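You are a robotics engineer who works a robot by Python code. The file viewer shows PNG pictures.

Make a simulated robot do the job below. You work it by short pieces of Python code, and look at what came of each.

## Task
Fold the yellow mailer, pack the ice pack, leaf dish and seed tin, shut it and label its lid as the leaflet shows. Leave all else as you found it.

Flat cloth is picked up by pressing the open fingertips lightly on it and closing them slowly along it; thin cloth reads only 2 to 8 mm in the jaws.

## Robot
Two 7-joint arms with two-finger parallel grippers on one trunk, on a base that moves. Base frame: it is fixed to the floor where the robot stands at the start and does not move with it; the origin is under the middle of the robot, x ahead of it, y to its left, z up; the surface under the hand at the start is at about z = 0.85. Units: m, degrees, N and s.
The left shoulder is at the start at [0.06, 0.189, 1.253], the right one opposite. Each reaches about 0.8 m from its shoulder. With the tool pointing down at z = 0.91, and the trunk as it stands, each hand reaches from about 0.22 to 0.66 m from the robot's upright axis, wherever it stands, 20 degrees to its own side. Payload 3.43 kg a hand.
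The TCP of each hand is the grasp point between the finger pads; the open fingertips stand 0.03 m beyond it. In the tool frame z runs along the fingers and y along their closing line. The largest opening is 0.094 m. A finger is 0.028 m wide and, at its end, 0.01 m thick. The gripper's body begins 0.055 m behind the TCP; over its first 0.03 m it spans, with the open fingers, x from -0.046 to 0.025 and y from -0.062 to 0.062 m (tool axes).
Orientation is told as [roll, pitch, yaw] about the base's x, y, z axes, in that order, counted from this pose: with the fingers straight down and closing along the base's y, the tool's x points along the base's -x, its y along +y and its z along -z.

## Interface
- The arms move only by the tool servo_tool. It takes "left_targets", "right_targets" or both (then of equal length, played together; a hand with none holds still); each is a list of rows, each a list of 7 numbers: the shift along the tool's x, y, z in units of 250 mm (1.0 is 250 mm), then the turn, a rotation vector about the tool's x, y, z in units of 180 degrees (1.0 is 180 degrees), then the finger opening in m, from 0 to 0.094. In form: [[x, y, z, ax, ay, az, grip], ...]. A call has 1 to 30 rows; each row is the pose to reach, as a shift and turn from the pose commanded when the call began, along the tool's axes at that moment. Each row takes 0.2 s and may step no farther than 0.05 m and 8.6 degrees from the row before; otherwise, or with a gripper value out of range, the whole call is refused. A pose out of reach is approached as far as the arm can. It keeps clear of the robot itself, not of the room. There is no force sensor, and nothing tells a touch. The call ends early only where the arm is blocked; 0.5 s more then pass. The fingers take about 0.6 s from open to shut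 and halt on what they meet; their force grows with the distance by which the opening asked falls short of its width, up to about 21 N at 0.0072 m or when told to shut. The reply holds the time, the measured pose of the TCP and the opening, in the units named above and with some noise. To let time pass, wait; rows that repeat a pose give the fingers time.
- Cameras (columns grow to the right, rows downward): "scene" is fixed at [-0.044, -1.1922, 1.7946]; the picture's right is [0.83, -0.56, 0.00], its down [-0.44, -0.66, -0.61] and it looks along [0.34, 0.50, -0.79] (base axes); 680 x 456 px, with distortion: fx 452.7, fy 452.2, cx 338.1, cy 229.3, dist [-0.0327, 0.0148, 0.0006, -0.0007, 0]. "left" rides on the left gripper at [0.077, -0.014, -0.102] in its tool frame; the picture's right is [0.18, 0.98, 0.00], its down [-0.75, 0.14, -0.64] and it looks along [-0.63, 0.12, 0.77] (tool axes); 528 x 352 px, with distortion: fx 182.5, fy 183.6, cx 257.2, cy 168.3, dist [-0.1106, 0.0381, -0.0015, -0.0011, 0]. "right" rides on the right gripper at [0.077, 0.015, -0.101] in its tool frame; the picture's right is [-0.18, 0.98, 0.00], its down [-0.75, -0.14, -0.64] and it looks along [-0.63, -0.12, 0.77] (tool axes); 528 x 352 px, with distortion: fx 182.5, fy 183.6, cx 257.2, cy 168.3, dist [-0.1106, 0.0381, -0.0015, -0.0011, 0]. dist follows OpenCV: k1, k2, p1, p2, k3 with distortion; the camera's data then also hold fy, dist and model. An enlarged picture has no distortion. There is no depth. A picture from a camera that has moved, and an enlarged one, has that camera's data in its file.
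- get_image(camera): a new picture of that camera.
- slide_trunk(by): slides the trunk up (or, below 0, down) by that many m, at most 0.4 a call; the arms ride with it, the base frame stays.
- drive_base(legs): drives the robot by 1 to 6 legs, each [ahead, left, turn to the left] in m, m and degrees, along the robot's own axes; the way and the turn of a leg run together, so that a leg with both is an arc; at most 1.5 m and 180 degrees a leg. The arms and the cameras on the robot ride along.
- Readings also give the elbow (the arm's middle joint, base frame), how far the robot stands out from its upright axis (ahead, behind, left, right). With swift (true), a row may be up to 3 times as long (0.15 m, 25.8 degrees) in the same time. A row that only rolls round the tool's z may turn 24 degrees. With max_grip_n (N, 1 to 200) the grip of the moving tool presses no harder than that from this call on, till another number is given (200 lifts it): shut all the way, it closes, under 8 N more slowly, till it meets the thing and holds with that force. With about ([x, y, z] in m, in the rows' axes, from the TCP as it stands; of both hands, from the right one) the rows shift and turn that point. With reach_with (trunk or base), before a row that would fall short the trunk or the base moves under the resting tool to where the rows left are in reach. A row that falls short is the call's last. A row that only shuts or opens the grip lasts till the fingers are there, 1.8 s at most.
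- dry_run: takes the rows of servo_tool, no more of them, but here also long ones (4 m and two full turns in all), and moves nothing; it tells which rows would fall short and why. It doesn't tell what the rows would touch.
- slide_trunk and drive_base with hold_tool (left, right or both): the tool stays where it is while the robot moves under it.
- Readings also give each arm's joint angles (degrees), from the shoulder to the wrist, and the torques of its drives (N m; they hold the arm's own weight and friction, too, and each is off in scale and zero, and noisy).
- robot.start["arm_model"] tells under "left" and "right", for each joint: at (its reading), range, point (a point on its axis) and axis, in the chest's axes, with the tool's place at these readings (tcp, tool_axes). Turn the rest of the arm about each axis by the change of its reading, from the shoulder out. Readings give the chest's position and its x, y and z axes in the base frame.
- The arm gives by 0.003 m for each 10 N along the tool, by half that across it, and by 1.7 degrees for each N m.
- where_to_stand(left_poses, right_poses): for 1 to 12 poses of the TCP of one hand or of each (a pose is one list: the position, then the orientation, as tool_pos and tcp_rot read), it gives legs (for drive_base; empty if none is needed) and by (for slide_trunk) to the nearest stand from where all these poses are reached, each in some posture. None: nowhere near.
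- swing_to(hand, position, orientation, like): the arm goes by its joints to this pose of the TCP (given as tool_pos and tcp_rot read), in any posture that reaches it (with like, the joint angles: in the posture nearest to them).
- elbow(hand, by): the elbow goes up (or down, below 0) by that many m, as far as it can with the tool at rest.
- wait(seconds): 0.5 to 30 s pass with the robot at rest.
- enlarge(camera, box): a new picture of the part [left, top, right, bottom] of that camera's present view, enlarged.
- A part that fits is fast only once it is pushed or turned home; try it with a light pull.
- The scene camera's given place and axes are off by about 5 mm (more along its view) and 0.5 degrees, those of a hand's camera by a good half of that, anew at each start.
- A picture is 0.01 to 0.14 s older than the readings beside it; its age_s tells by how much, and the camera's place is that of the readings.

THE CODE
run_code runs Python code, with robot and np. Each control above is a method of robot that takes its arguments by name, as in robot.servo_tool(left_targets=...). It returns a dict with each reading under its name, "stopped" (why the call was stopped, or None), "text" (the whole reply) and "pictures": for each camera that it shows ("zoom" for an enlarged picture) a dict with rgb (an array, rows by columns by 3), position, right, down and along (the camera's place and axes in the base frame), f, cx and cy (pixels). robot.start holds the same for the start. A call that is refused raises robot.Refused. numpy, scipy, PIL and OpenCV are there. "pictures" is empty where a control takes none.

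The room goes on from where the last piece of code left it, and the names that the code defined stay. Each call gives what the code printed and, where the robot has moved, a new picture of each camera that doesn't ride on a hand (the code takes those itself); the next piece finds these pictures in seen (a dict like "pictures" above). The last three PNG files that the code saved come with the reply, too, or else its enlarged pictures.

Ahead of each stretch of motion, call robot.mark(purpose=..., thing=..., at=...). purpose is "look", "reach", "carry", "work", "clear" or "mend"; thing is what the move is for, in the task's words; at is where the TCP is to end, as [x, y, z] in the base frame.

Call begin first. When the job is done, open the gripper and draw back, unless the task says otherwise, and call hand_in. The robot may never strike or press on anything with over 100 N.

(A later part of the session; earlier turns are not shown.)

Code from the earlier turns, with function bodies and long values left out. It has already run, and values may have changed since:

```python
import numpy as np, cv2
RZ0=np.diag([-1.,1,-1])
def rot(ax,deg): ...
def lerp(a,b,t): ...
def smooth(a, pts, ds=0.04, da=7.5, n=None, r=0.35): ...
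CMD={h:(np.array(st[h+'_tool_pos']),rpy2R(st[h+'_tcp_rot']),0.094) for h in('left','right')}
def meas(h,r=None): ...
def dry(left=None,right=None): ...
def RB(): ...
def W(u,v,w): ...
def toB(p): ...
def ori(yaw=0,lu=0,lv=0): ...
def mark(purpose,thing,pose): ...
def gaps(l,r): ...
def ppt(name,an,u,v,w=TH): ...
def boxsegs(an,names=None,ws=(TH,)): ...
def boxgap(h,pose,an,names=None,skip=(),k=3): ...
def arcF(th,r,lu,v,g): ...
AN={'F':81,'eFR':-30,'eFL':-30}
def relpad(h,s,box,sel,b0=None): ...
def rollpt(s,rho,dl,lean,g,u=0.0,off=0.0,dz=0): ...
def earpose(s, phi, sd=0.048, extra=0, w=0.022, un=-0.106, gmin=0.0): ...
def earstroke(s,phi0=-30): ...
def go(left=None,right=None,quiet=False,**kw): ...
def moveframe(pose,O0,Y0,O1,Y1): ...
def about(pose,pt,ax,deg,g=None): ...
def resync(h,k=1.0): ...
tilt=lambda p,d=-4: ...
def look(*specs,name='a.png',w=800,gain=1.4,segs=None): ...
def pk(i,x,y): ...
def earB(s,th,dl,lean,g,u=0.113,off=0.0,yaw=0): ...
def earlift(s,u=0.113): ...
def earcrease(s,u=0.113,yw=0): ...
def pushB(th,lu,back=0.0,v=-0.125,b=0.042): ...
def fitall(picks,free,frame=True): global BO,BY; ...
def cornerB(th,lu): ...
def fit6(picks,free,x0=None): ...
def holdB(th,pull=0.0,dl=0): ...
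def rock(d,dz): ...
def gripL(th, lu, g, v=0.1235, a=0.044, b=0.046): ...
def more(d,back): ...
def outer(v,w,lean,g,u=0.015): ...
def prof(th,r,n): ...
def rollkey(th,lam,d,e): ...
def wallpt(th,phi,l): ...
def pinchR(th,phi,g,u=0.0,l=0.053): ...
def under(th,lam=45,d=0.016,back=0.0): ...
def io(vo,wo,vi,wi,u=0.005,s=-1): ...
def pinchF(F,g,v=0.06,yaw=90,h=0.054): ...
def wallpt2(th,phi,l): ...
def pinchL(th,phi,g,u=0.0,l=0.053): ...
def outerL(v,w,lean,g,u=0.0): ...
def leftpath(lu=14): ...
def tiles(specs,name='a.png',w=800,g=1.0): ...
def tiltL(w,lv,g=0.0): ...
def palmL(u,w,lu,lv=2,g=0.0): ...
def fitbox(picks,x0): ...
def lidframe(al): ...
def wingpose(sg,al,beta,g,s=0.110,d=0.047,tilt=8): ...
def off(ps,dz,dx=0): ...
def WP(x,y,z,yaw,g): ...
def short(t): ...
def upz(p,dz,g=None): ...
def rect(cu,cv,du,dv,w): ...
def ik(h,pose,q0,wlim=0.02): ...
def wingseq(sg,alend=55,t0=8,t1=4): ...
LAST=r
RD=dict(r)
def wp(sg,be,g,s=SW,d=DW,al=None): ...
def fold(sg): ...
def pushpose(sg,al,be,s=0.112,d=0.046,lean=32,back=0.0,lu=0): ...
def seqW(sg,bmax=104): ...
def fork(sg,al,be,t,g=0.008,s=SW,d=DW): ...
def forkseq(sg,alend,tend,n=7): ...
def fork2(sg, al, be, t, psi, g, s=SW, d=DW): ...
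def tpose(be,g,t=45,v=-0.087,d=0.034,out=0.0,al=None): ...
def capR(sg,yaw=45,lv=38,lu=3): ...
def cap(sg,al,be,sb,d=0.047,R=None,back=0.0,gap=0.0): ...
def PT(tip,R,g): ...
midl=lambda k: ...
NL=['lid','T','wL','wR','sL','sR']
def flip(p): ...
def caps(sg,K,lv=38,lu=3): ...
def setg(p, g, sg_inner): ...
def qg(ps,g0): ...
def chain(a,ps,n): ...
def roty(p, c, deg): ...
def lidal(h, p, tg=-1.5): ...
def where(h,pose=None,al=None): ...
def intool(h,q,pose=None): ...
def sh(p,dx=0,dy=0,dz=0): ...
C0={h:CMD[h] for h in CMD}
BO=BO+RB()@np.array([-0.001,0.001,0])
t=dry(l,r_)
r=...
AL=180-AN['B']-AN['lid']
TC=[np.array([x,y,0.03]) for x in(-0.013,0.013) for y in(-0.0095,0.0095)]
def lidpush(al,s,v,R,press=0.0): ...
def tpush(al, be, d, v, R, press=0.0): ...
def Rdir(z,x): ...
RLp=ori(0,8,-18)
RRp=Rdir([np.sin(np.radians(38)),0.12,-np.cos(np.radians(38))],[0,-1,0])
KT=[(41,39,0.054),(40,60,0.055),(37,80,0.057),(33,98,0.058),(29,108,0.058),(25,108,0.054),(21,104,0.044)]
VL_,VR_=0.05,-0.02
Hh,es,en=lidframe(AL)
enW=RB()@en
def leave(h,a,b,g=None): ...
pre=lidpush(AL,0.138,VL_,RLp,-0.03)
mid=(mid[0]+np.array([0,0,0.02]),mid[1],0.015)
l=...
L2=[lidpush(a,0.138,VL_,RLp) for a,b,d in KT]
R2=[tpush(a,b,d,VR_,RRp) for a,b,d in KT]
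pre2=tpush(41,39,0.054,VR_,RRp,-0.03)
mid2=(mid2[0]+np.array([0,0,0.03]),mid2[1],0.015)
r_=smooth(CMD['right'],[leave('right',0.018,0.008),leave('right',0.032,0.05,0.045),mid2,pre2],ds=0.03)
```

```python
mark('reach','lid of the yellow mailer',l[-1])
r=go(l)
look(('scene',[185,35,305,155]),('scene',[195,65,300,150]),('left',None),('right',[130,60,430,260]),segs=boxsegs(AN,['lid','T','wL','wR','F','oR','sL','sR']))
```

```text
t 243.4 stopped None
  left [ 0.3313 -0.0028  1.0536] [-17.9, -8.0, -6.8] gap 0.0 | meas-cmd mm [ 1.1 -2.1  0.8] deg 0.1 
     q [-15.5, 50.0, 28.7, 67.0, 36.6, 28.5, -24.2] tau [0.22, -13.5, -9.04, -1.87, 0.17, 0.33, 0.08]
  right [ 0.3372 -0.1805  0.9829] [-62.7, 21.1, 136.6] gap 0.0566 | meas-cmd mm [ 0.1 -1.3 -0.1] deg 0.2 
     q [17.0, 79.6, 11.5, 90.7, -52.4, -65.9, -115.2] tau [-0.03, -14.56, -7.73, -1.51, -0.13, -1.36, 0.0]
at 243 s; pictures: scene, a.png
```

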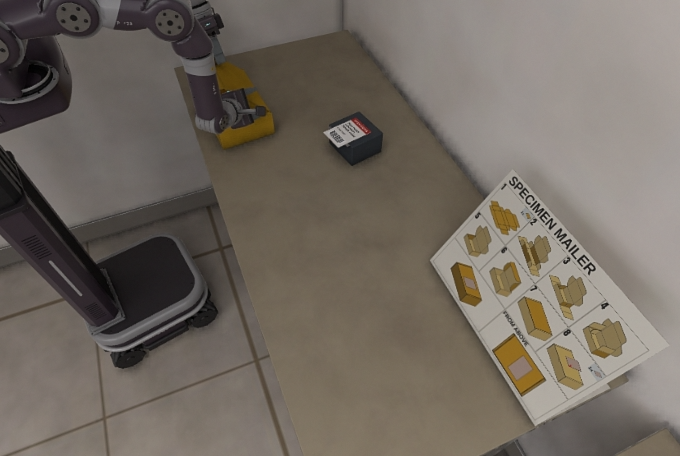

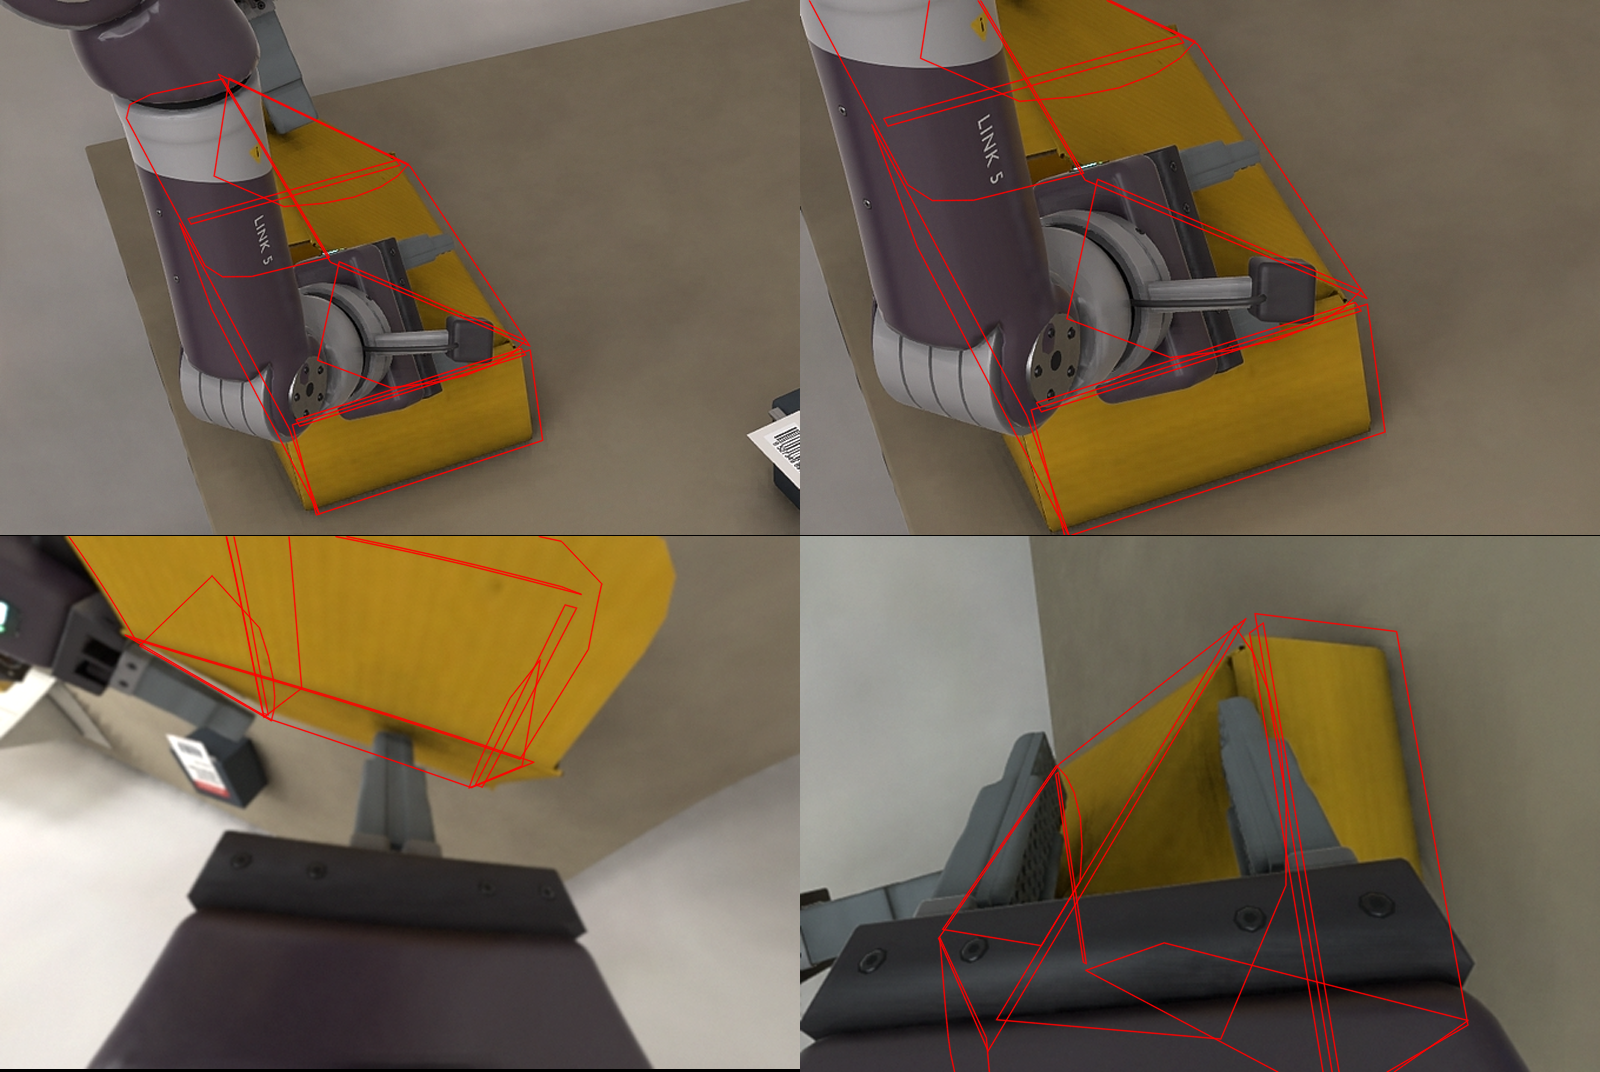

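```python
BO=BO+RB()@np.array([-0.0045,0.006,0]); AN['lid']-=1.2; AL=180-AN['B']-AN['lid']
Hh,es,en=lidframe(AL); enW=RB()@en
pre2=tpush(AL,37,0.054,VR_,RRp,-0.02)
mid2=lerp(leave('right',0.035,0.075,0.03),pre2,0.35); mid2=(mid2[0]+np.array([0,0,0.028]),mid2[1],0.015)
r_=smooth(CMD['right'],[leave('right',0.018,0.008),leave('right',0.032,0.05,0.045),mid2,pre2],ds=0.03)
print(len(r_),dry(None,r_),[boxgap('right',p,AN,NL,k=1)[0][0] for p in r_],gaps([CMD['left']]*len(r_),r_))
mark('reach','front flap of the lid',r_[-1])
r=go(None,r_)
look(('scene',[185,35,305,155]),('scene',[195,65,300,150]),('left',None),('right',None),segs=boxsegs(AN,['lid','T','wL','wR','F','oR','sL','sR']))
```

```text
12 every row is in reach [5.2, 11.5, 20.5, 23.0, 26.9, 30.6, 27.7, 26.1, 25.7, 24.3, 22.5, 21.7] (np.float64(0.0356), 'cam', 11)
t 246.3 stopped None
  left [ 0.329  -0.0017  1.0524] [-18.0, -7.9, -6.7] gap 0.0 | meas-cmd mm [-1.2 -1.  -0.4] deg 0.1 
     q [-15.4, 50.2, 28.7, 66.9, 36.6, 28.6, -24.2] tau [0.85, -14.41, -10.51, -2.47, 0.12, 0.1, 0.1]
  right [ 0.2276 -0.066   1.0939] [-38.6, -5.3, 87.7] gap 0.0 | meas-cmd mm [ 0.6 -0.1 -0.7] deg 0.4 
     q [-25.7, 41.9, 15.3, 129.2, 19.0, -45.0, -78.4] tau [0.47, -11.17, -7.25, -1.54, -0.12, -0.92, 0.01]
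at 246 s; pictures: scene, a.png
```

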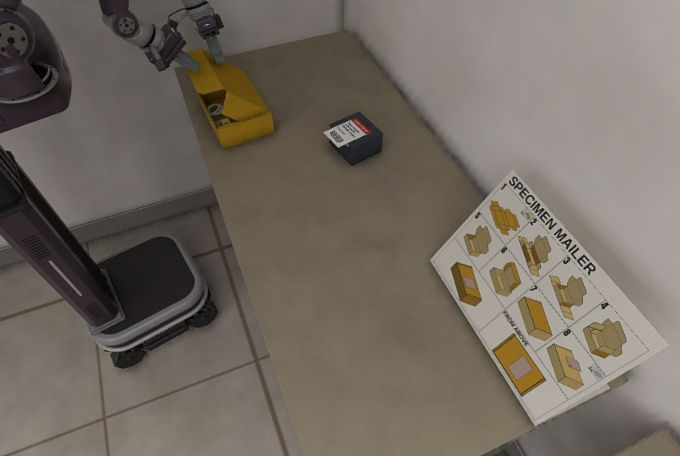

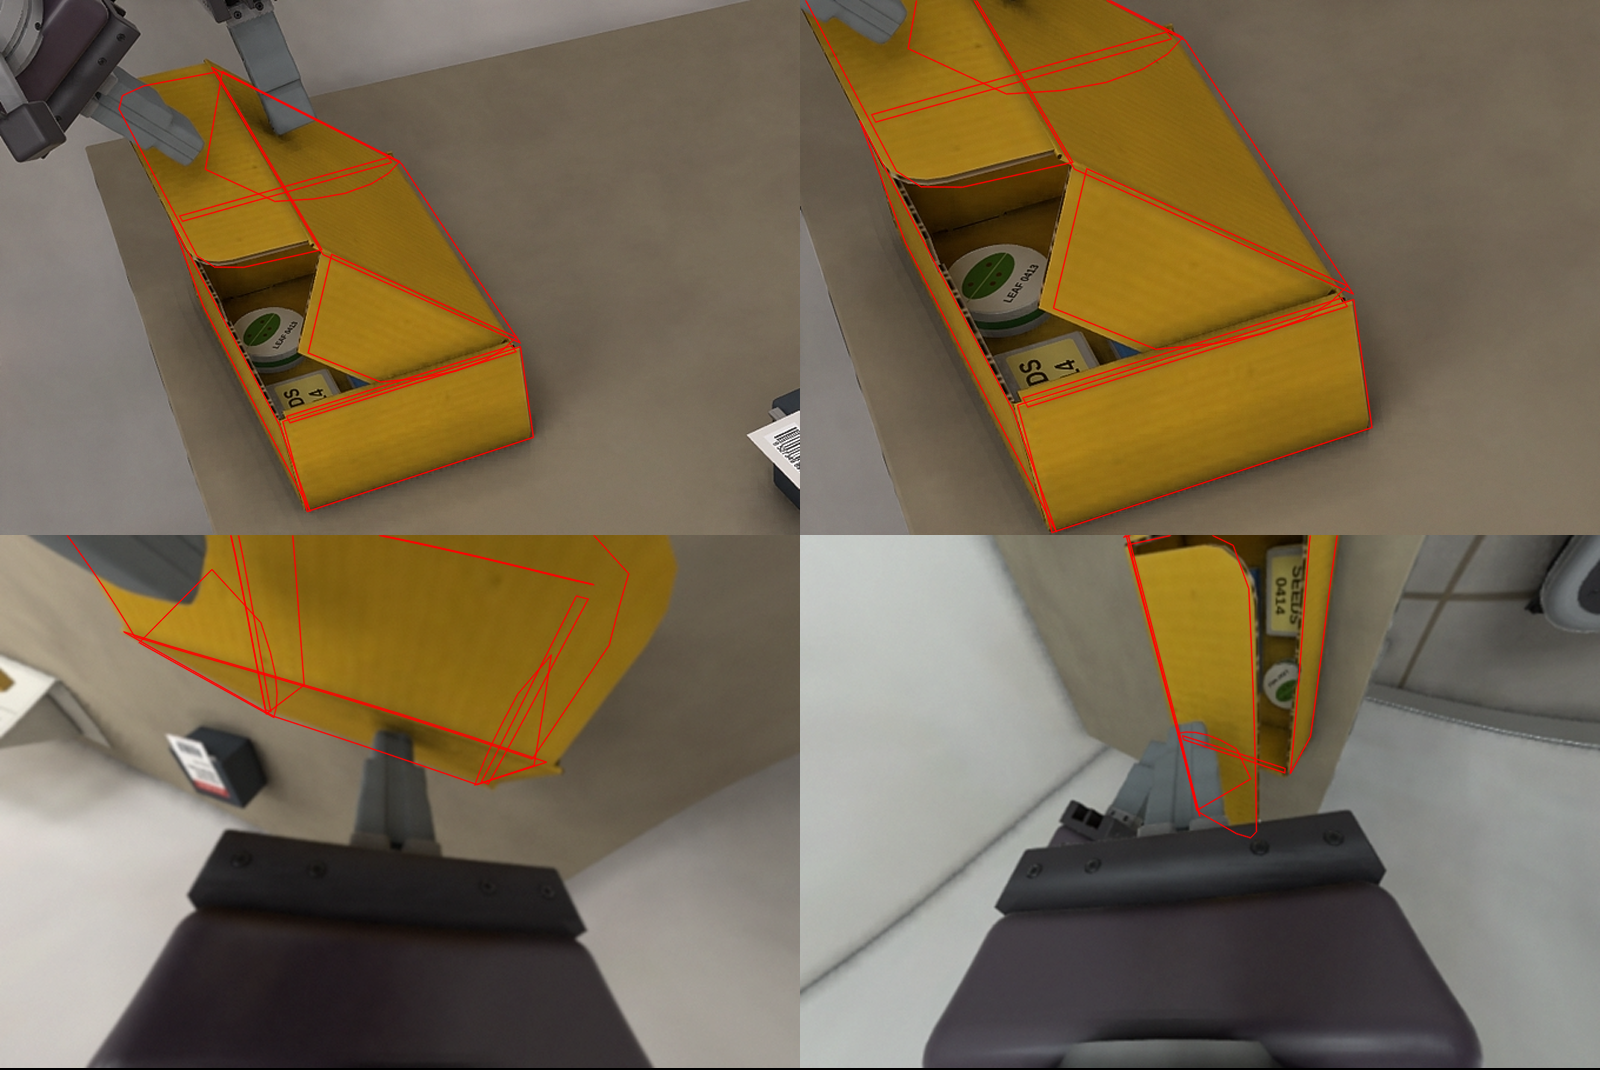

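```python
tiles([('scene',[210,95,290,155]),('scene',[180,40,260,100]),('right',[200,0,380,130]),('left',[40,0,460,200])])
```

```text
at 246 s; pictures: a.png
```

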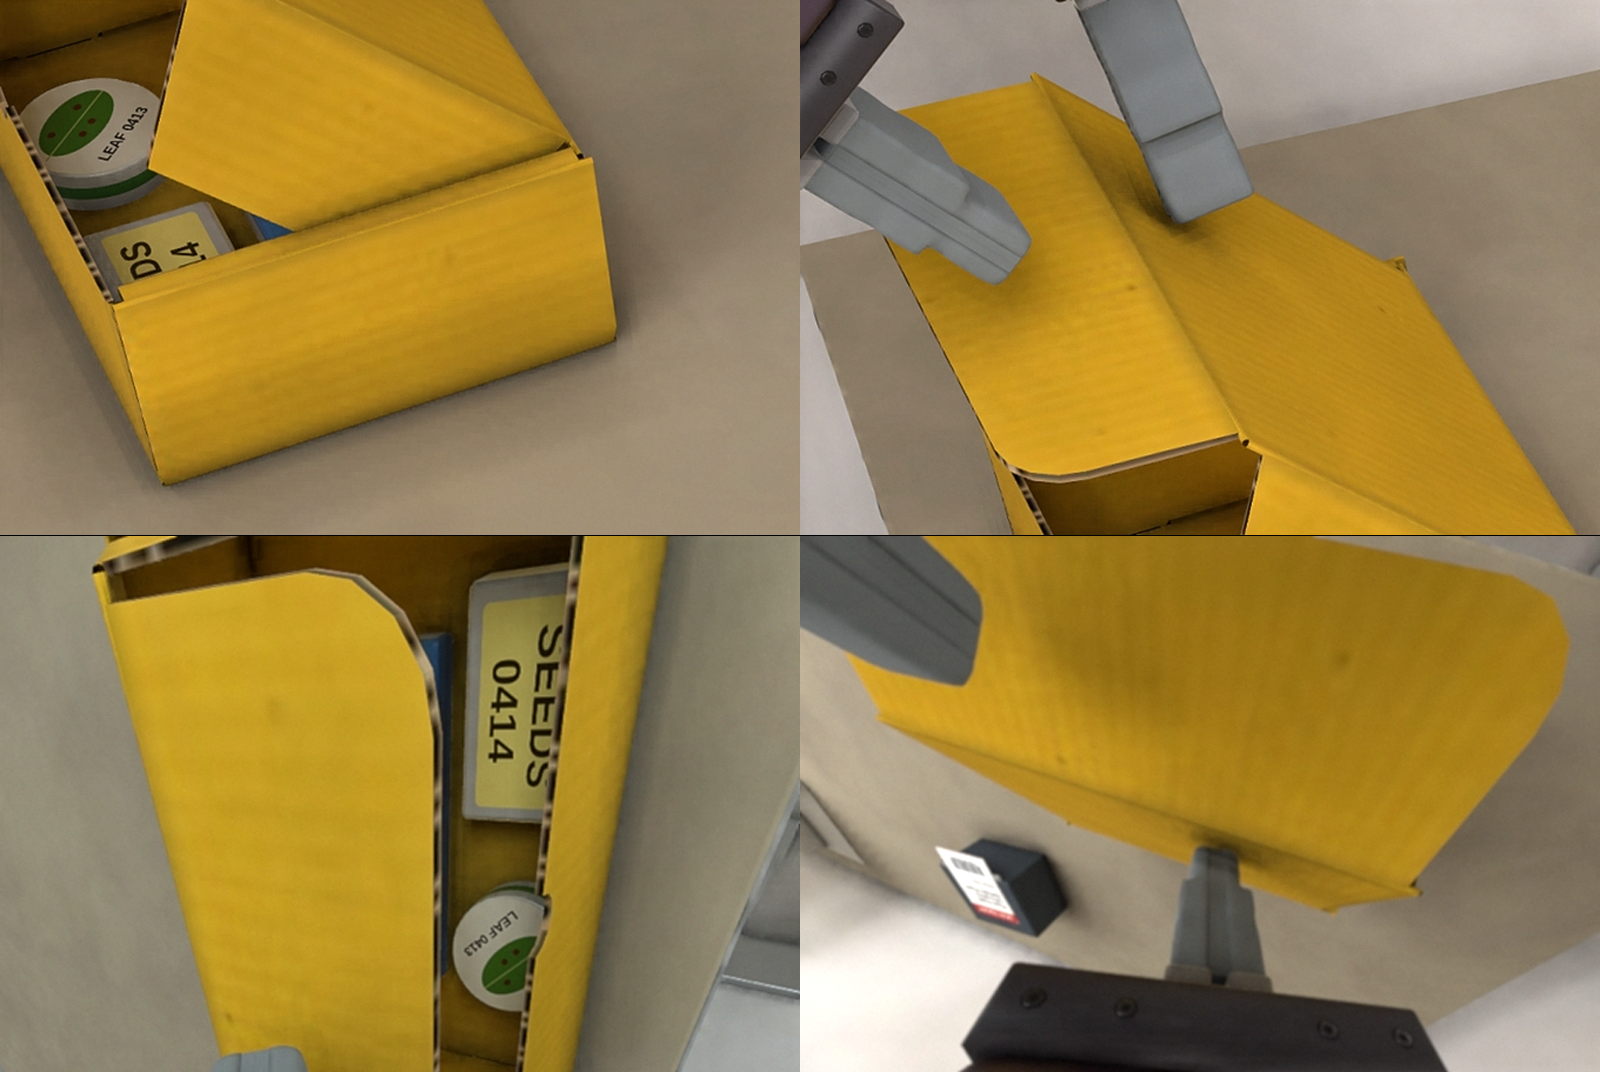

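```python
picks=[(*pk(0,164,486),'oR',(-0.0825,-0.1246)),(*pk(0,616,339),'oR',(0.0825,-0.1246)),(*pk(0,114,306),'oR',(-0.0825,-0.2028)),(*pk(0,592,159),'oR',(0.0825,-0.2028)),
(*pk(0,150,170),'wR',(0.287,-0.182)),(*pk(1,1246,443),'lid',(0.3172,-0.1155)),(*pk(1,1034,75),'lid',(0.3172,0.1155)),(*pk(1,1405,259),'oL',(0.0825,0.2028)),(*pk(0,568,143),'lid',(0.1585,-0.1155)),
(*pk(1,1063,478),'T',(0.366,-0.1097)),(*pk(1,1002,458),'T',(0.3883,-0.088)),
(*pk(2,99,570),'lid',(0.3172,-0.1155)),(*pk(2,318,571),'T',(0.366,-0.1097)),(*pk(2,432,675),'T',(0.3883,-0.088)),
(*pk(3,880,720),'lid',(0.3172,-0.1155)),(*pk(3,1418,890),'lid',(0.3172,0.1155)),(*pk(3,1561,695),'T',(0.366,0.1097)),(*pk(3,1515,577),'T',(0.3883,0.088)),(*pk(3,1333,912),'oL',(0.0825,0.2028))]
fitall(picks,['lid','T','B'],frame=True)
AL=180-AN['B']-AN['lid']; print(AL, lidframe(AL)[0], ppt('F',AN,-0.158,0))
for h in CMD: print(boxgap(h,CMD[h],AN,['lid','T'],k=2))
H_,es,en=lidframe(AL); p,R,g=CMD['left']; print([((toB(p+R@t)-H_)@np.c_[es,en]).round(4) for t in TC])
look(('scene',[185,35,305,155]),('scene',[195,65,300,150]),('left',[40,0,460,200]),('right',[160,0,420,200]),segs=boxsegs(AN,['lid','T','F','oR']))
```

```text
frame [ 0.3293 -0.0483  0.8503] -6.68 {'lid': 44.3, 'T': 43.5, 'B': 91.4} res mm [ -0.7  -4.2  -0.4  -4.7  -0.3  -4.5  -1.2  -5.3  -1.1  -6.6   1.7   0.7
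  -1.3  -0.1  -1.1  -1.6   1.5  -0.4  12.1  -0.3   0.2  -0.1   0.2  -0.5
  -5.1   1.3   2.5  30.9  -0.7  -2.7   3.2  -3.8 -39.2  33.2 -15.2  -3.8
  -3.3   2.3]
44.3 [0.08013094 0.         0.07797716] [-0.08514249  0.          0.07744982]
[(0.7, 'lid', 'f+t'), (16.2, 'T', 'f-t')]
[(22.3, 'T', 'f+t'), (53.2, 'lid', 'f-t')]
[array([ 0.1194, -0.0245]), array([ 0.1148, -0.0209]), array([ 0.1353, -0.004 ]), array([ 0.1307, -0.0004])]
at 246 s; pictures: a.png
```

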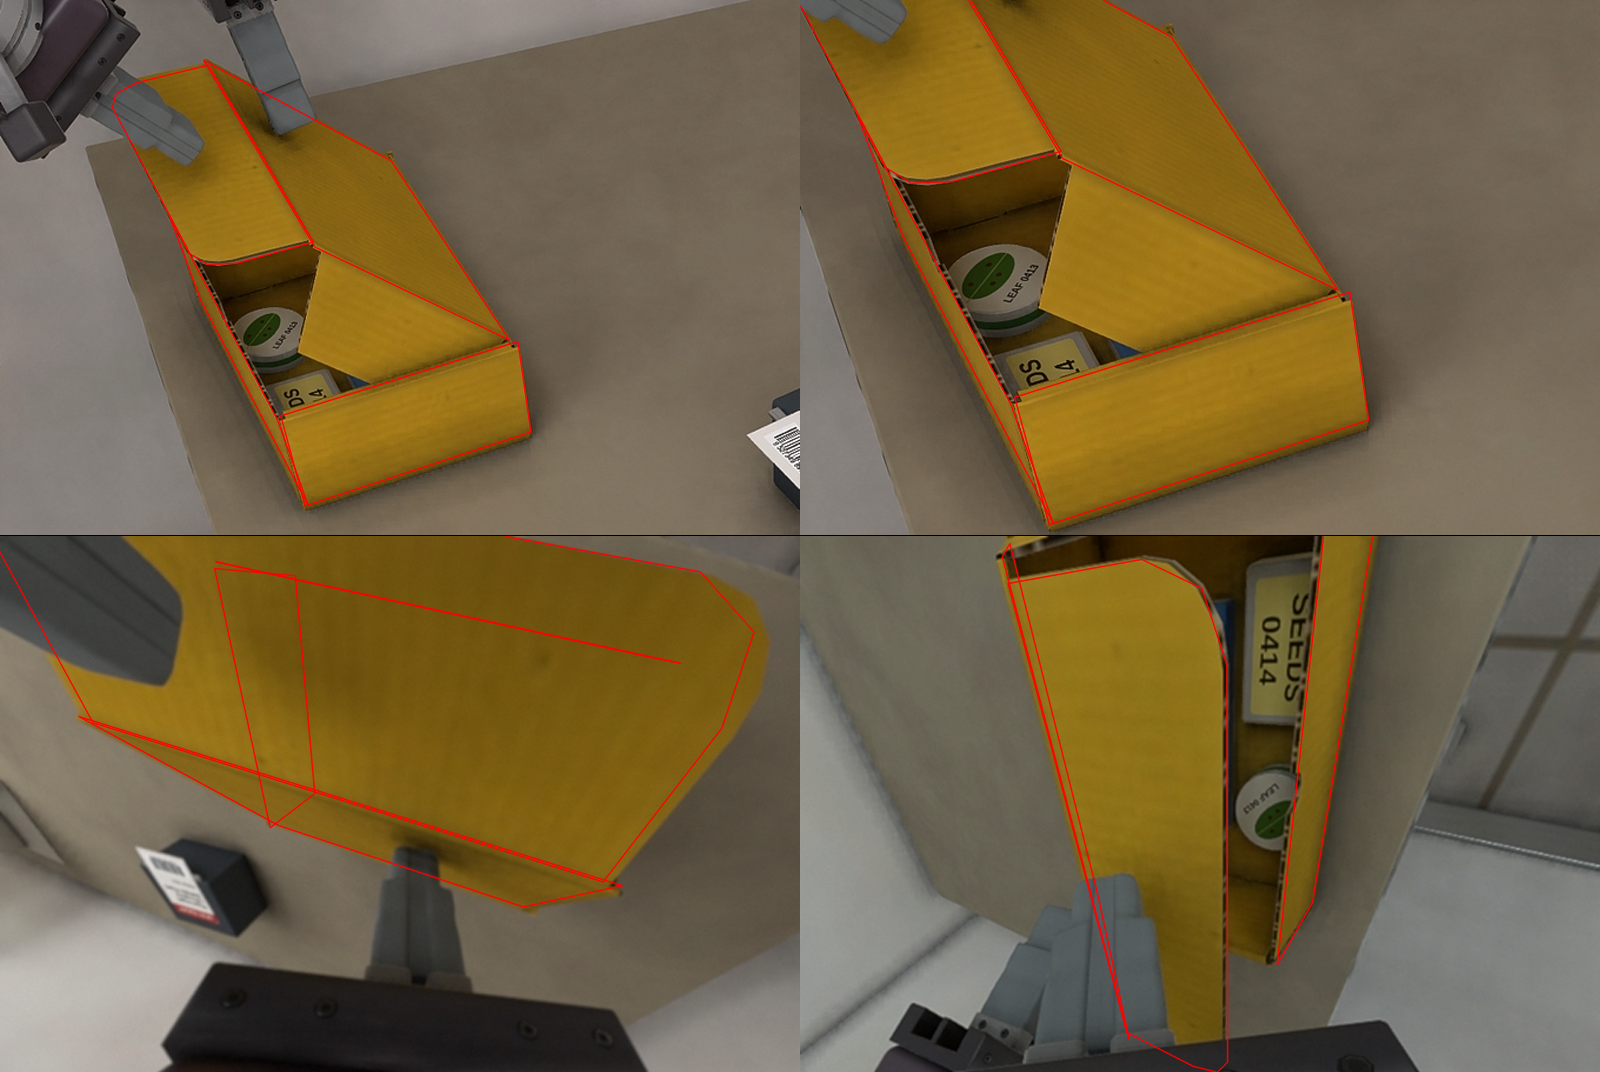

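```python
KT=[(44.3,43.5,0.054),(44,54,0.055),(43,65,0.056),(41.5,76,0.057),(39.5,86,0.058),(37,95,0.058),(34,103,0.058),(31,109,0.058)]
vl=toB(CMD['left'][0]+CMD['left'][1][:,2]*0.03)[1]; vr=toB(CMD['right'][0]+CMD['right'][1][:,2]*0.03)[1]; print(vl,vr)
L2=[lidpush(a,0.131,vl,RLp,0.001) for a,b,d in KT]; R2=[tpush(a,b,d,vr+0.008,RRp) for a,b,d in KT]
L2[0]=CMD['left']
l=[CMD['left']]+L2; r_=[lerp(CMD['right'],R2[0],0.6)]+R2
print(dry(l,r_),gaps(l,r_))
mark('work','front flap of the lid',r_[-1])
r=go(l,r_)
AN['lid']=180-AN['B']-31; AN['T']=109
look(('scene',[185,45,295,155]),('scene',[195,65,265,135]),('left',[40,0,460,200]),('right',[160,0,420,200]),segs=boxsegs(AN,['lid','T','F','oR']))
```

```text
0.03811191557330151 -0.025833921775839132
every row is in reach (np.float64(0.0235), 'cam', 1)
t 248.6 stopped None
  left [0.3109 0.0012 1.028 ] [-18.0, -7.9, -6.7] gap 0.0 | meas-cmd mm [-0.6 -0.3 -1.1] deg 0.1 
     q [-15.8, 49.5, 33.3, 67.5, 42.4, 24.9, -30.3] tau [0.45, -14.89, -10.64, -2.67, 0.15, 0.1, 0.09]
  right [ 0.2319 -0.0581  0.9792] [-38.7, -5.1, 87.8] gap 0.0 | meas-cmd mm [-0.6  0.4  0.6] deg 0.6 
     q [-26.6, 63.0, 20.0, 111.2, 17.6, -52.4, -75.0] tau [0.14, -13.1, -6.7, -0.74, 0.02, -0.89, 0.07]
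at 249 s; pictures: scene, a.png
```

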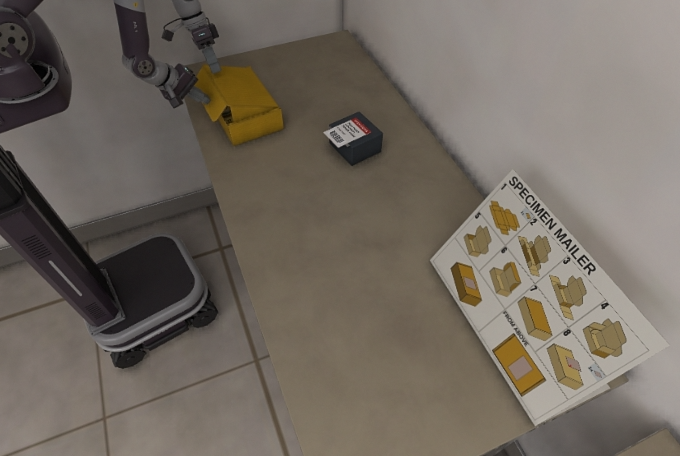

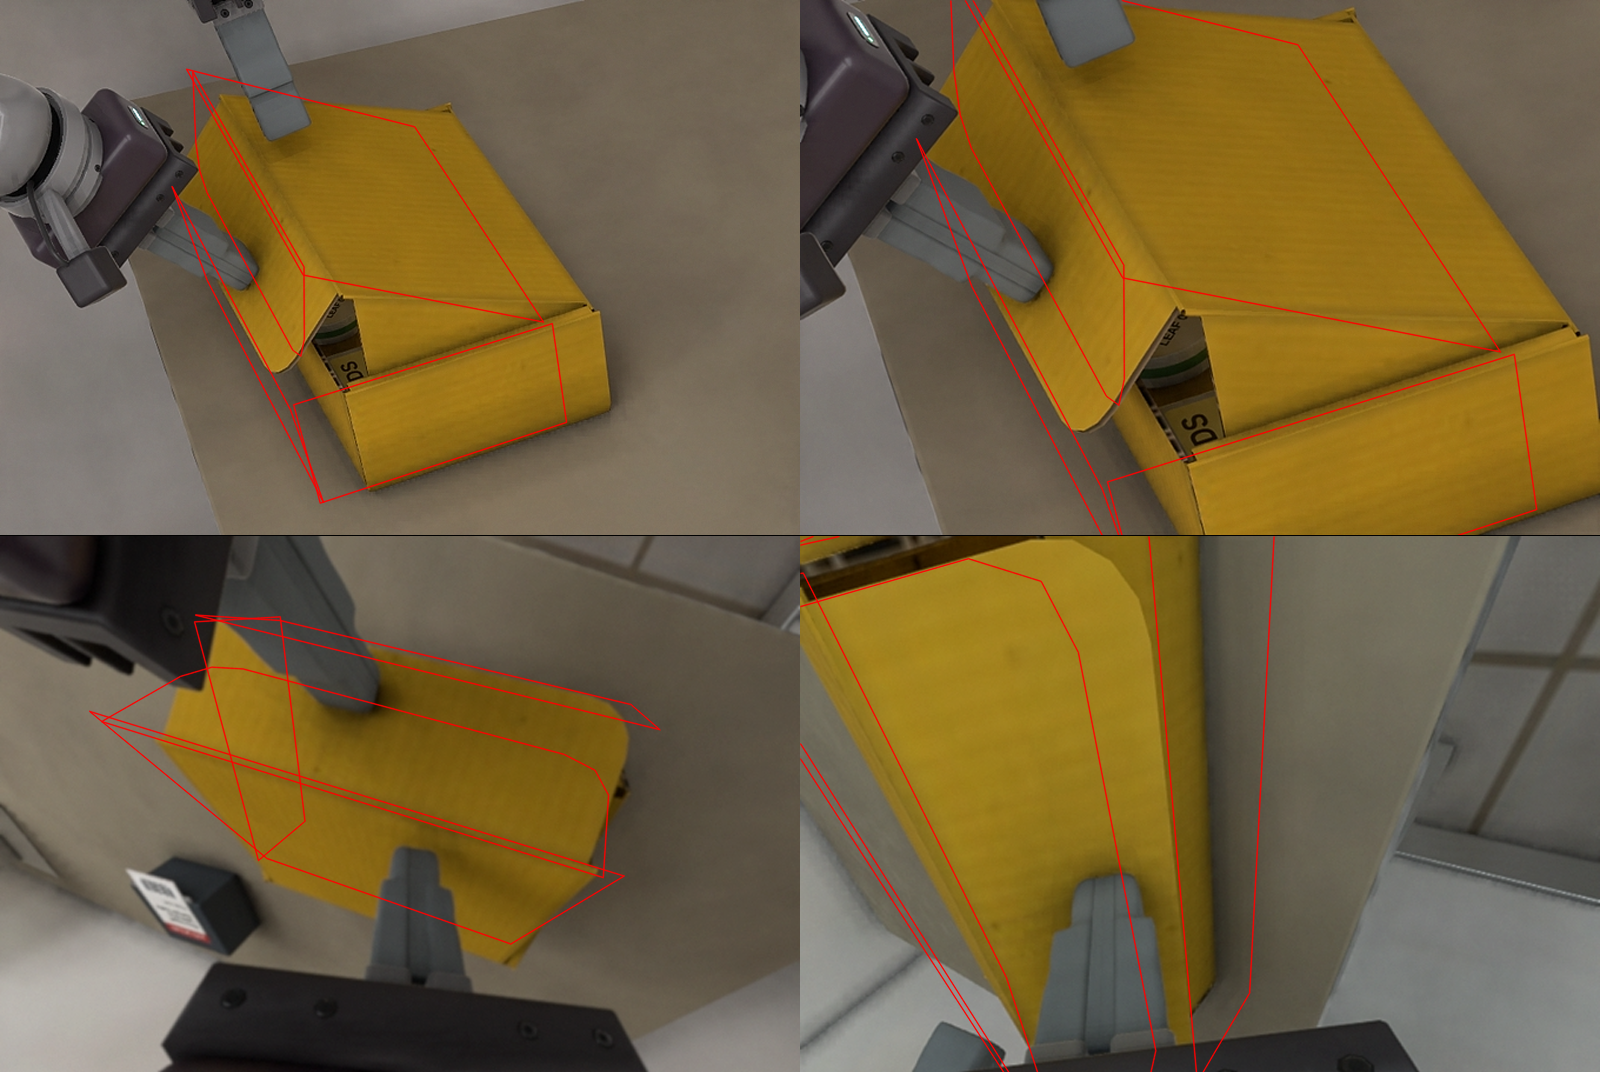

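```python
tiles([('scene',[215,90,295,150]),('scene',[190,50,270,110]),('right',[140,0,400,190]),('left',[80,20,400,200])])
```

```text
at 249 s; pictures: a.png
```

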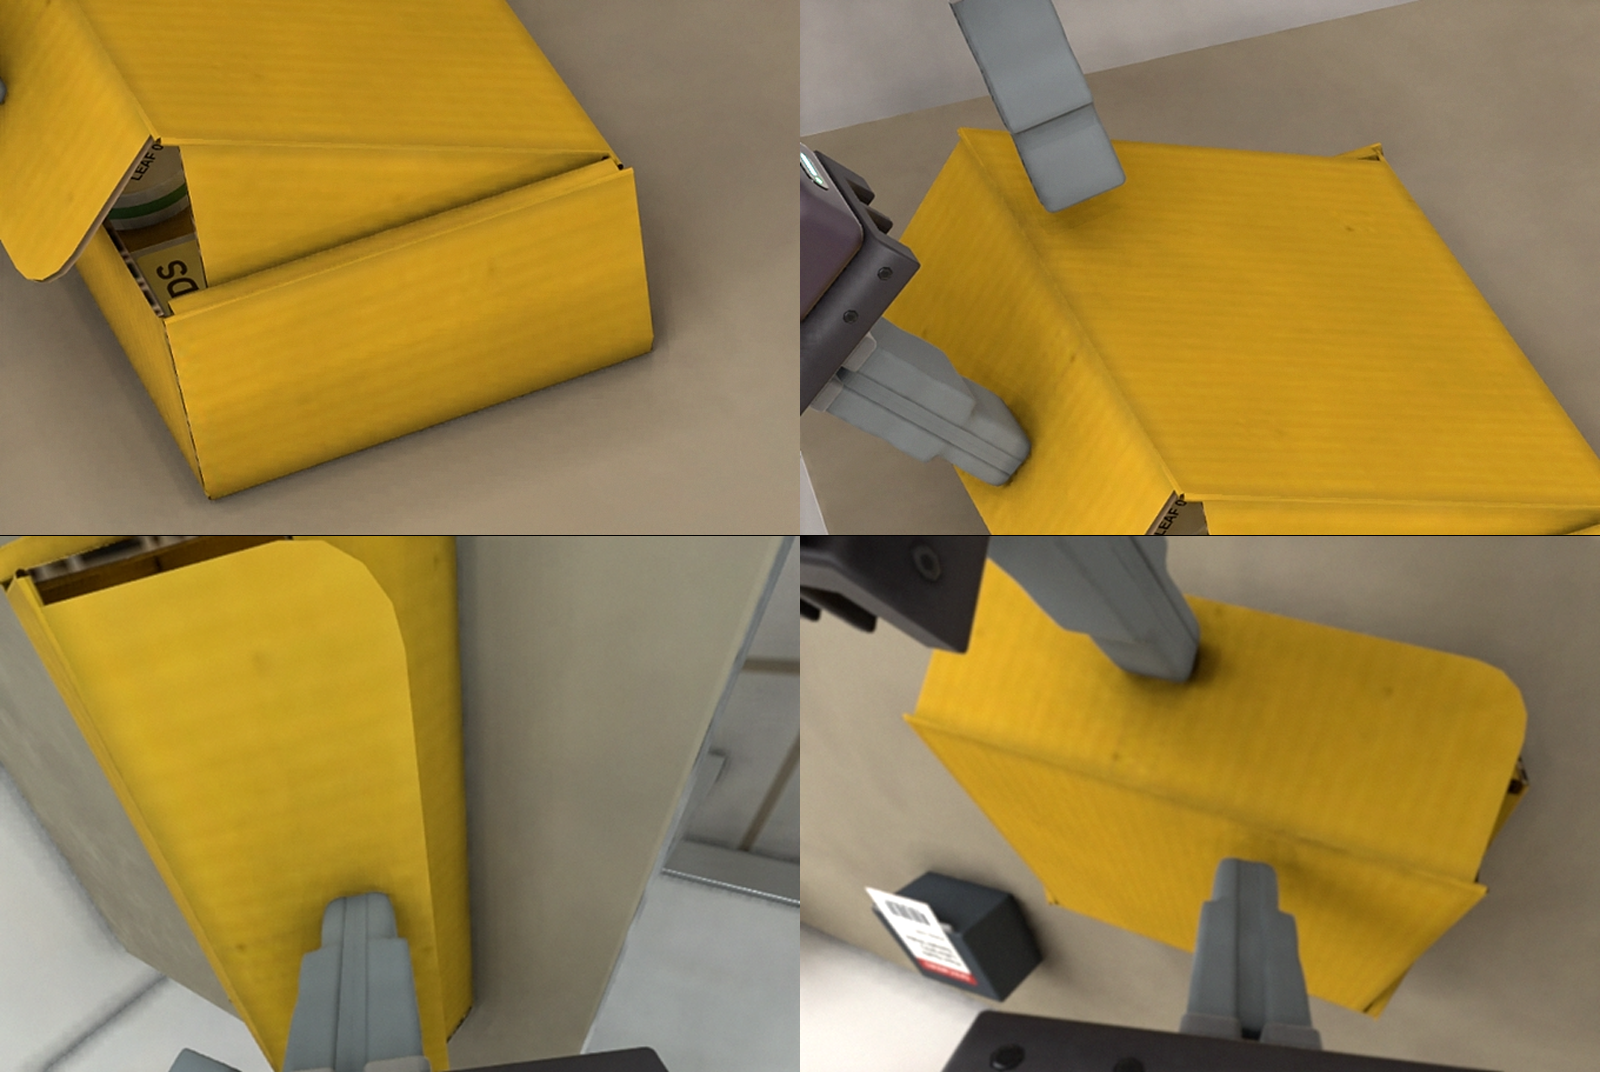

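```python
picks=[(*pk(0,211,499),'oR',(-0.0825,-0.1246)),(*pk(0,653,349),'oR',(0.0825,-0.1246)),(*pk(0,166,322),'oR',(-0.0825,-0.2028)),(*pk(0,632,170),'oR',(0.0825,-0.2028)),
(*pk(0,158,142),'lid',(0.3172,-0.1155)),(*pk(1,961,129),'lid',(0.3172,0.1155)),(*pk(1,1381,145),'oL',(0.0825,0.2028)),(*pk(0,608,156),'lid',(0.1585,-0.1155)),
(*pk(0,14,264),'T',(0.3883,-0.088)),
(*pk(2,18,575),'lid',(0.3172,-0.1155)),(*pk(2,404,645),'T',(0.3883,-0.088)),(*pk(2,474,1004),'F',(-0.082,0.1235)),
(*pk(3,906,715),'lid',(0.3172,-0.1155)),(*pk(3,1485,888),'lid',(0.3172,0.1155)),(*pk(3,1464,655),'T',(0.3883,0.088)),(*pk(3,1378,1017),'oL',(0.0825,0.2028)),(*pk(3,1529,787),'oL',(-0.0825,0.2028)),(*pk(3,1052,903),'oR',(0.0825,-0.2028))]
BO3=BO.copy()
fitall(picks,['lid','T','B'],frame=True)
AL=180-AN['B']-AN['lid']; print(AL, lidframe(AL)[0], 'ridge',ppt('lid',AN,0.3172,0),'tip',ppt('T',AN,0.3883,0), RB().T@(BO-BO3))
for h in CMD: print(boxgap(h,CMD[h],AN,['lid','T'],k=2), toB(CMD[h][0]+CMD[h][1][:,2]*0.03))
look(('scene',[185,45,295,155]),('scene',[195,65,265,135]),('left',[40,0,460,200]),('right',[160,0,420,200]),segs=boxsegs(AN,['lid','T','F','oR']))
```

```text
frame [ 0.3581 -0.0503  0.8503] -5.47 {'lid': 65.5, 'T': 64.6, 'B': 92.7} res mm [ -1.5  -3.   -1.1  -4.   -1.3  -4.5  -1.6  -4.9   0.5   0.7  -2.9   0.5
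  -1.3  -0.9  -0.3   0.1  -1.2   0.2   1.1  -5.7  -1.7   0.1  -1.8  -0.6
  -3.    3.1   0.   -0.2   6.7   1.1  -5.5   2.8 -10.9  -0.8  -0.2   5.2]
21.799999999999997 [0.07839636 0.         0.07791508] ridge [-0.0695114   0.          0.13545842] tip [-0.12010338  0.          0.08744228] [0.02887445 0.00071584 0.        ]
[(9.9, 'lid', 'f+t'), (12.0, 'T', 'f+t')] [-0.04750562  0.03779876  0.15059208]
[(-1.4, 'T', 'f-t'), (37.1, 'lid', 'f-t')] [-0.10578746 -0.0169266   0.10480755]
at 249 s; pictures: a.png
```

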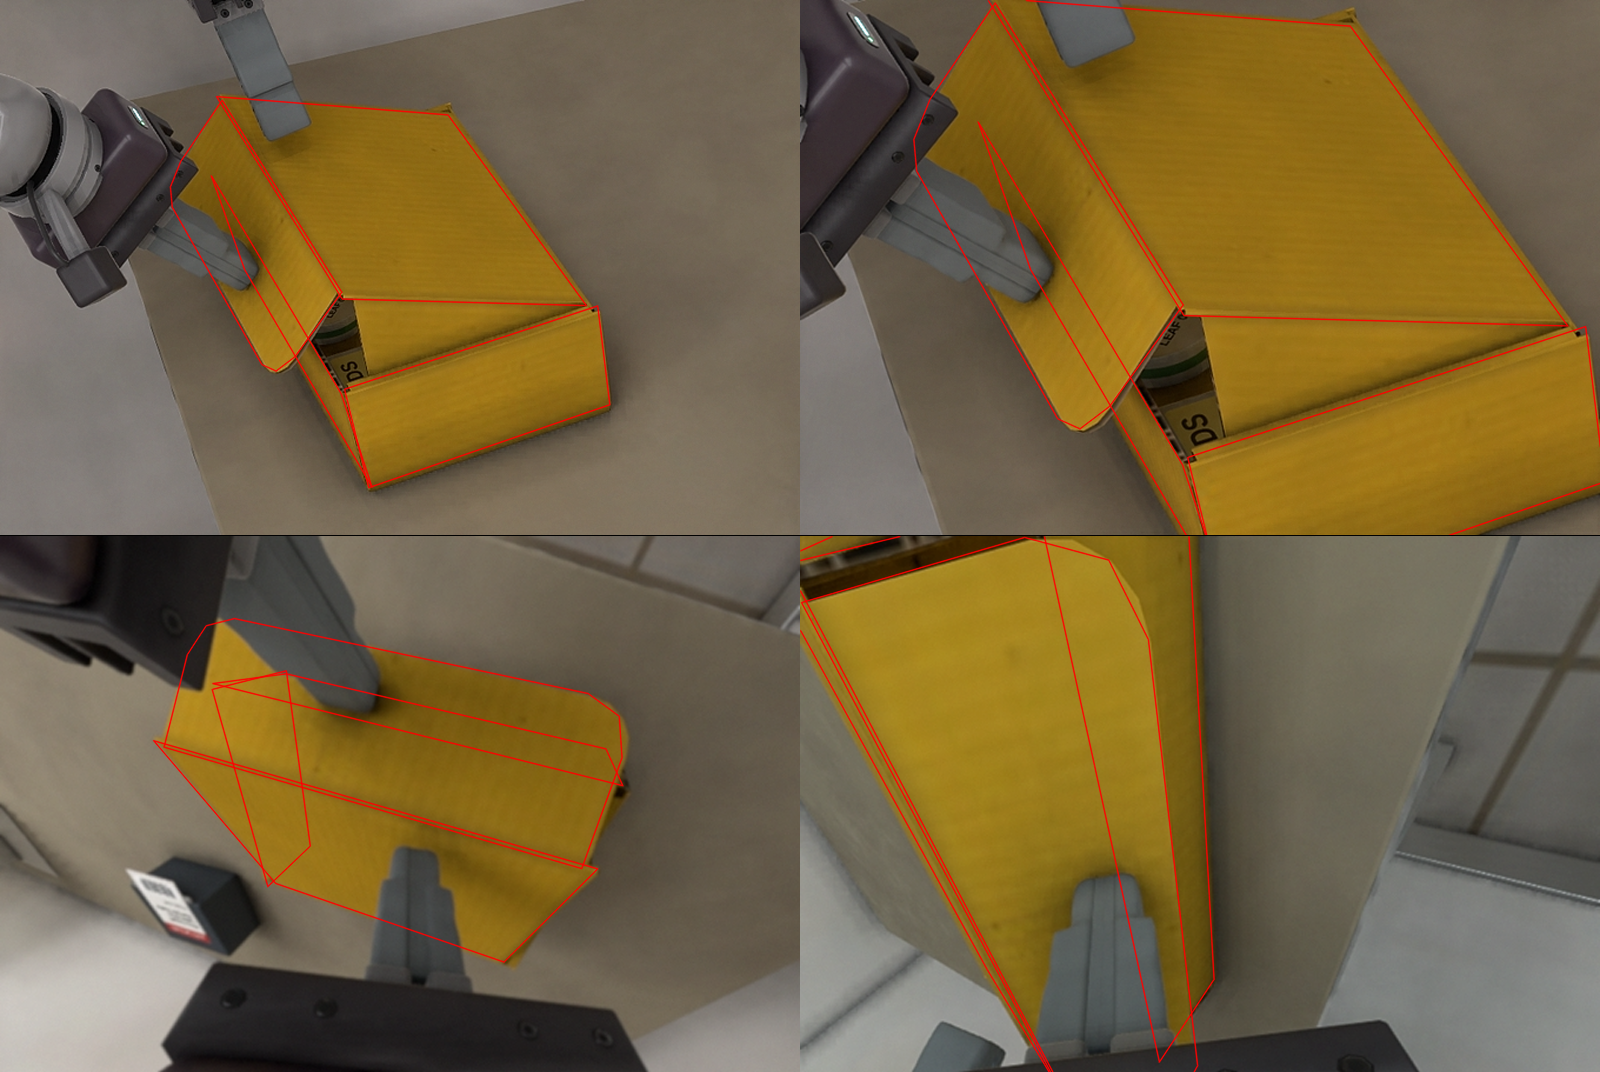

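```python
RLs=ori(0,2,-4)
ub=ppt('B',AN,0.082+0.063,0)[0]+0.0015; print(ub)
def stop(du,w,v=-0.015,g=0.06): return (W(ub+du,v,w)-RLs@np.array([0.014,0,0.03]),RLs,g)
p0=CMD['left']; w1=lerp(p0,stop(-0.03,0.135,0.0),1.0); w1=(w1[0],lerp(p0,stop(0,0),0.7)[1],0.04)
l=smooth(p0,[w1,stop(0.016,0.10,-0.012),stop(0.012,0.064)],ds=0.035)+[stop(0.005,0.06),stop(0.0005,0.06)]
print(len(l),dry(l),[boxgap('left',p,AN,['lid','B','T'],k=1) for p in l])
A=dict(AN); A['lid']=180-A['B']-35; print(boxgap('left',l[-1],A,['lid','T'],k=3))
t=dry(l)
if t.startswith('every'):
    mark('reach','back wall of the yellow mailer',l[-1])
    r=go(l)
    look(('scene',[185,45,295,155]),('scene',[245,55,305,115]),('left',None),('right',[160,0,420,200]),segs=boxsegs(AN,['lid','T','F','oR']))
```

```text
0.07903395879284957
10 left hand would fall short: row 5, 6, 7, 8, 9, 10 (row 5: joint 6 at its end (1 is at the shoulder); short by 0.028 m and 2.0 degrees; no clear posture reaches the last pose from here; it does with the base 0.071 m ahead and -0.071 to the left and the trunk moved by -0.15; with reach_with the robot looks for a place from which the rows are in reach) [[(12.7, 'lid', 'f+t')], [(19.2, 'lid', 'f+t')], [(26.0, 'lid', 'f+t')], [(32.0, 'lid', 'f+t')], [(32.8, 'lid', 'f+t')], [(25.1, 'lid', 'f+t')], [(12.8, 'B', 'f+t')], [(10.4, 'B', 'f+t')], [(3.3, 'B', 'f+t')], [(-1.2, 'B', 'f+t')]]
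[(-0.4, 'lid', 'f+t'), (33.4, 'T', 'cam')]
at 249 s; pictures: scene
```

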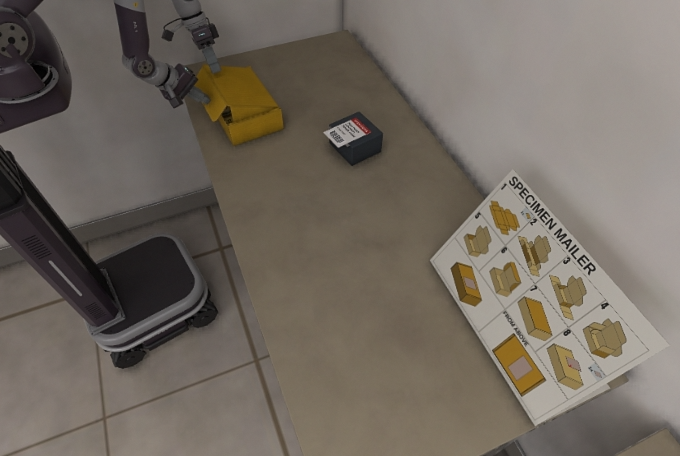

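```python
A=dict(AN); A['lid']=180-A['B']-35; A['T']=100
HC=np.array([0.0800,0,0.0785])
def stop2(R,du=0,dw=0,v=-0.012,g=0.04,depth=0.016):
    Rb=RB().T@R; zb=Rb[:,2]; xb=Rb[:,0]; yb=Rb[:,1]
    # the higher fingertip ends `depth` under the hinge corner; the side face holds the hinge line
    tip=HC+np.array([0,v,0])-xb*0.014
    hi=abs(yb[2])*(g/2+0.005)
    tip=tip+zb*((depth+hi+ (tip[2]-HC[2]))/-zb[2]); tip[1]=v
    return (W(*(tip+np.array([du,0,dw])))-R[:,2]*0.03,R,g)
for lu in(5,12,20,28):
    for lv in(-10,-20,-30,-40):
        R=RB()@rot('y',-lu)@rot('x',lv)@RZ0
        e=stop2(R); ps=[stop2(R,-0.02,0.08),stop2(R,0.02,0.04),stop2(R,0.014,0),e]
        q=np.array(LAST['left_joint angles']); o=ik('left',e,q)
        print(lu,lv,short(dry(ps))[:60],boxgap('left',e,A,['B'],k=1),[x for x in boxgap('left',e,A,['lid','T'],k=2)])
```

```text
5 -10 left hand would fall short: row 1, 2, 3, 4 (row 1: joint 6 a [(0.2, 'B', 'f-t')] [(0.7, 'lid', 'f+b'), (27.9, 'T', 'cam')]
5 -20 left hand would fall short: row 1, 2, 3, 4 (row 1: joint 6 a [(0.2, 'B', 'f+b')] [(0.7, 'lid', 'f+b'), (27.9, 'T', 'cam')]
5 -30 left hand would fall short: row 1, 2, 3, 4 (row 1: joint 6 a [(0.2, 'B', 'f-t')] [(-1.4, 'lid', 'cam'), (27.9, 'T', 'cam')]
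5 -40 left hand would fall short: row 1, 2, 3, 4 (row 1: joint 6 a [(0.2, 'B', 'f+b')] [(-9.1, 'lid', 'cam'), (27.9, 'T', 'cam')]
12 -10 left hand would fall short: row 2, 3, 4 (row 2: joint 6 at i [(0.3, 'B', 'f-t')] [(-1.5, 'lid', 'cam'), (14.7, 'T', 'cam')]
12 -20 left hand would fall short: row 2, 3, 4 (row 2: joint 6 at i [(0.3, 'B', 'f+b')] [(-6.1, 'lid', 'cam'), (14.7, 'T', 'cam')]
12 -30 left hand would fall short: row 2, 3, 4 (row 2: joint 6 at i [(0.3, 'B', 'f-t')] [(-11.6, 'lid', 'cam'), (14.7, 'T', 'cam')]
12 -40 left hand would fall short: row 1, 2, 3, 4 (row 1: joint 6 a [(-1.0, 'B', 'body')] [(-18.4, 'lid', 'cam'), (14.7, 'T', 'cam')]
20 -10 left hand would fall short: row 2, 3, 4 (row 2: the arm is s [(0.4, 'B', 'f-t')] [(-16.1, 'lid', 'cam'), (-2.3, 'T', 'cam')]
20 -20 left hand would fall short: row 2, 3, 4 (row 2: the arm is s [(0.4, 'B', 'f+b')] [(-18.4, 'lid', 'cam'), (-2.3, 'T', 'cam')]
20 -30 left hand would fall short: row 2, 3, 4 (row 2: the arm is s [(0.4, 'B', 'f-t')] [(-19.1, 'lid', 'cam'), (1.2, 'T', 'cam')]
20 -40 left hand would fall short: row 2, 3, 4 (row 2: the arm is s [(-3.5, 'B', 'body')] [(-15.2, 'lid', 'cam'), (10.9, 'T', 'cam')]
28 -10 left hand would fall short: row 3 (row 3: the arm is stretch [(0.5, 'B', 'f-t')] [(-16.3, 'lid', 'cam'), (-5.7, 'T', 'cam')]
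28 -20 left hand would fall short: row 3 (row 3: the arm is stretch [(0.5, 'B', 'f+b')] [(-13.7, 'lid', 'cam'), (-2.9, 'T', 'cam')]
28 -30 left hand would fall short: row 2, 3, 4 (row 2: the arm is s [(0.5, 'B', 'f-b')] [(-9.9, 'lid', 'stalk'), (2.7, 'T', 'cam')]
28 -40 left hand would fall short: row 2, 3, 4 (row 2: the arm is s [(-6.4, 'B', 'body')] [(-9.9, 'lid', 'stalk'), (13.4, 'T', 'cam')]
at 249 s; pictures: scene
```

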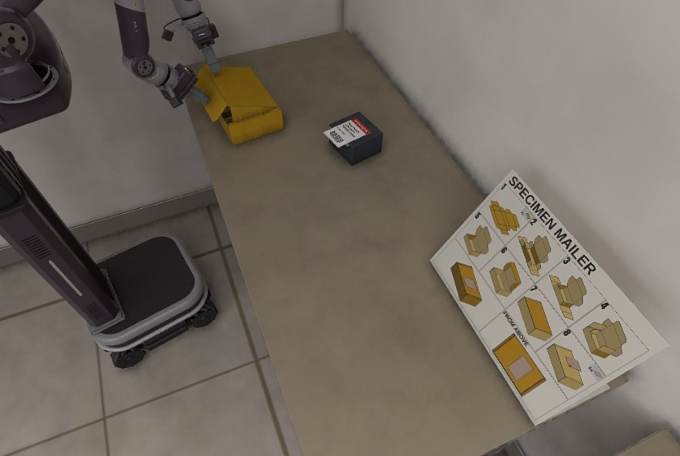

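```python
tiles([('scene',[315,105,390,170]),('left',[90,130,190,200])])
```

```text
at 249 s; pictures: a.png
```

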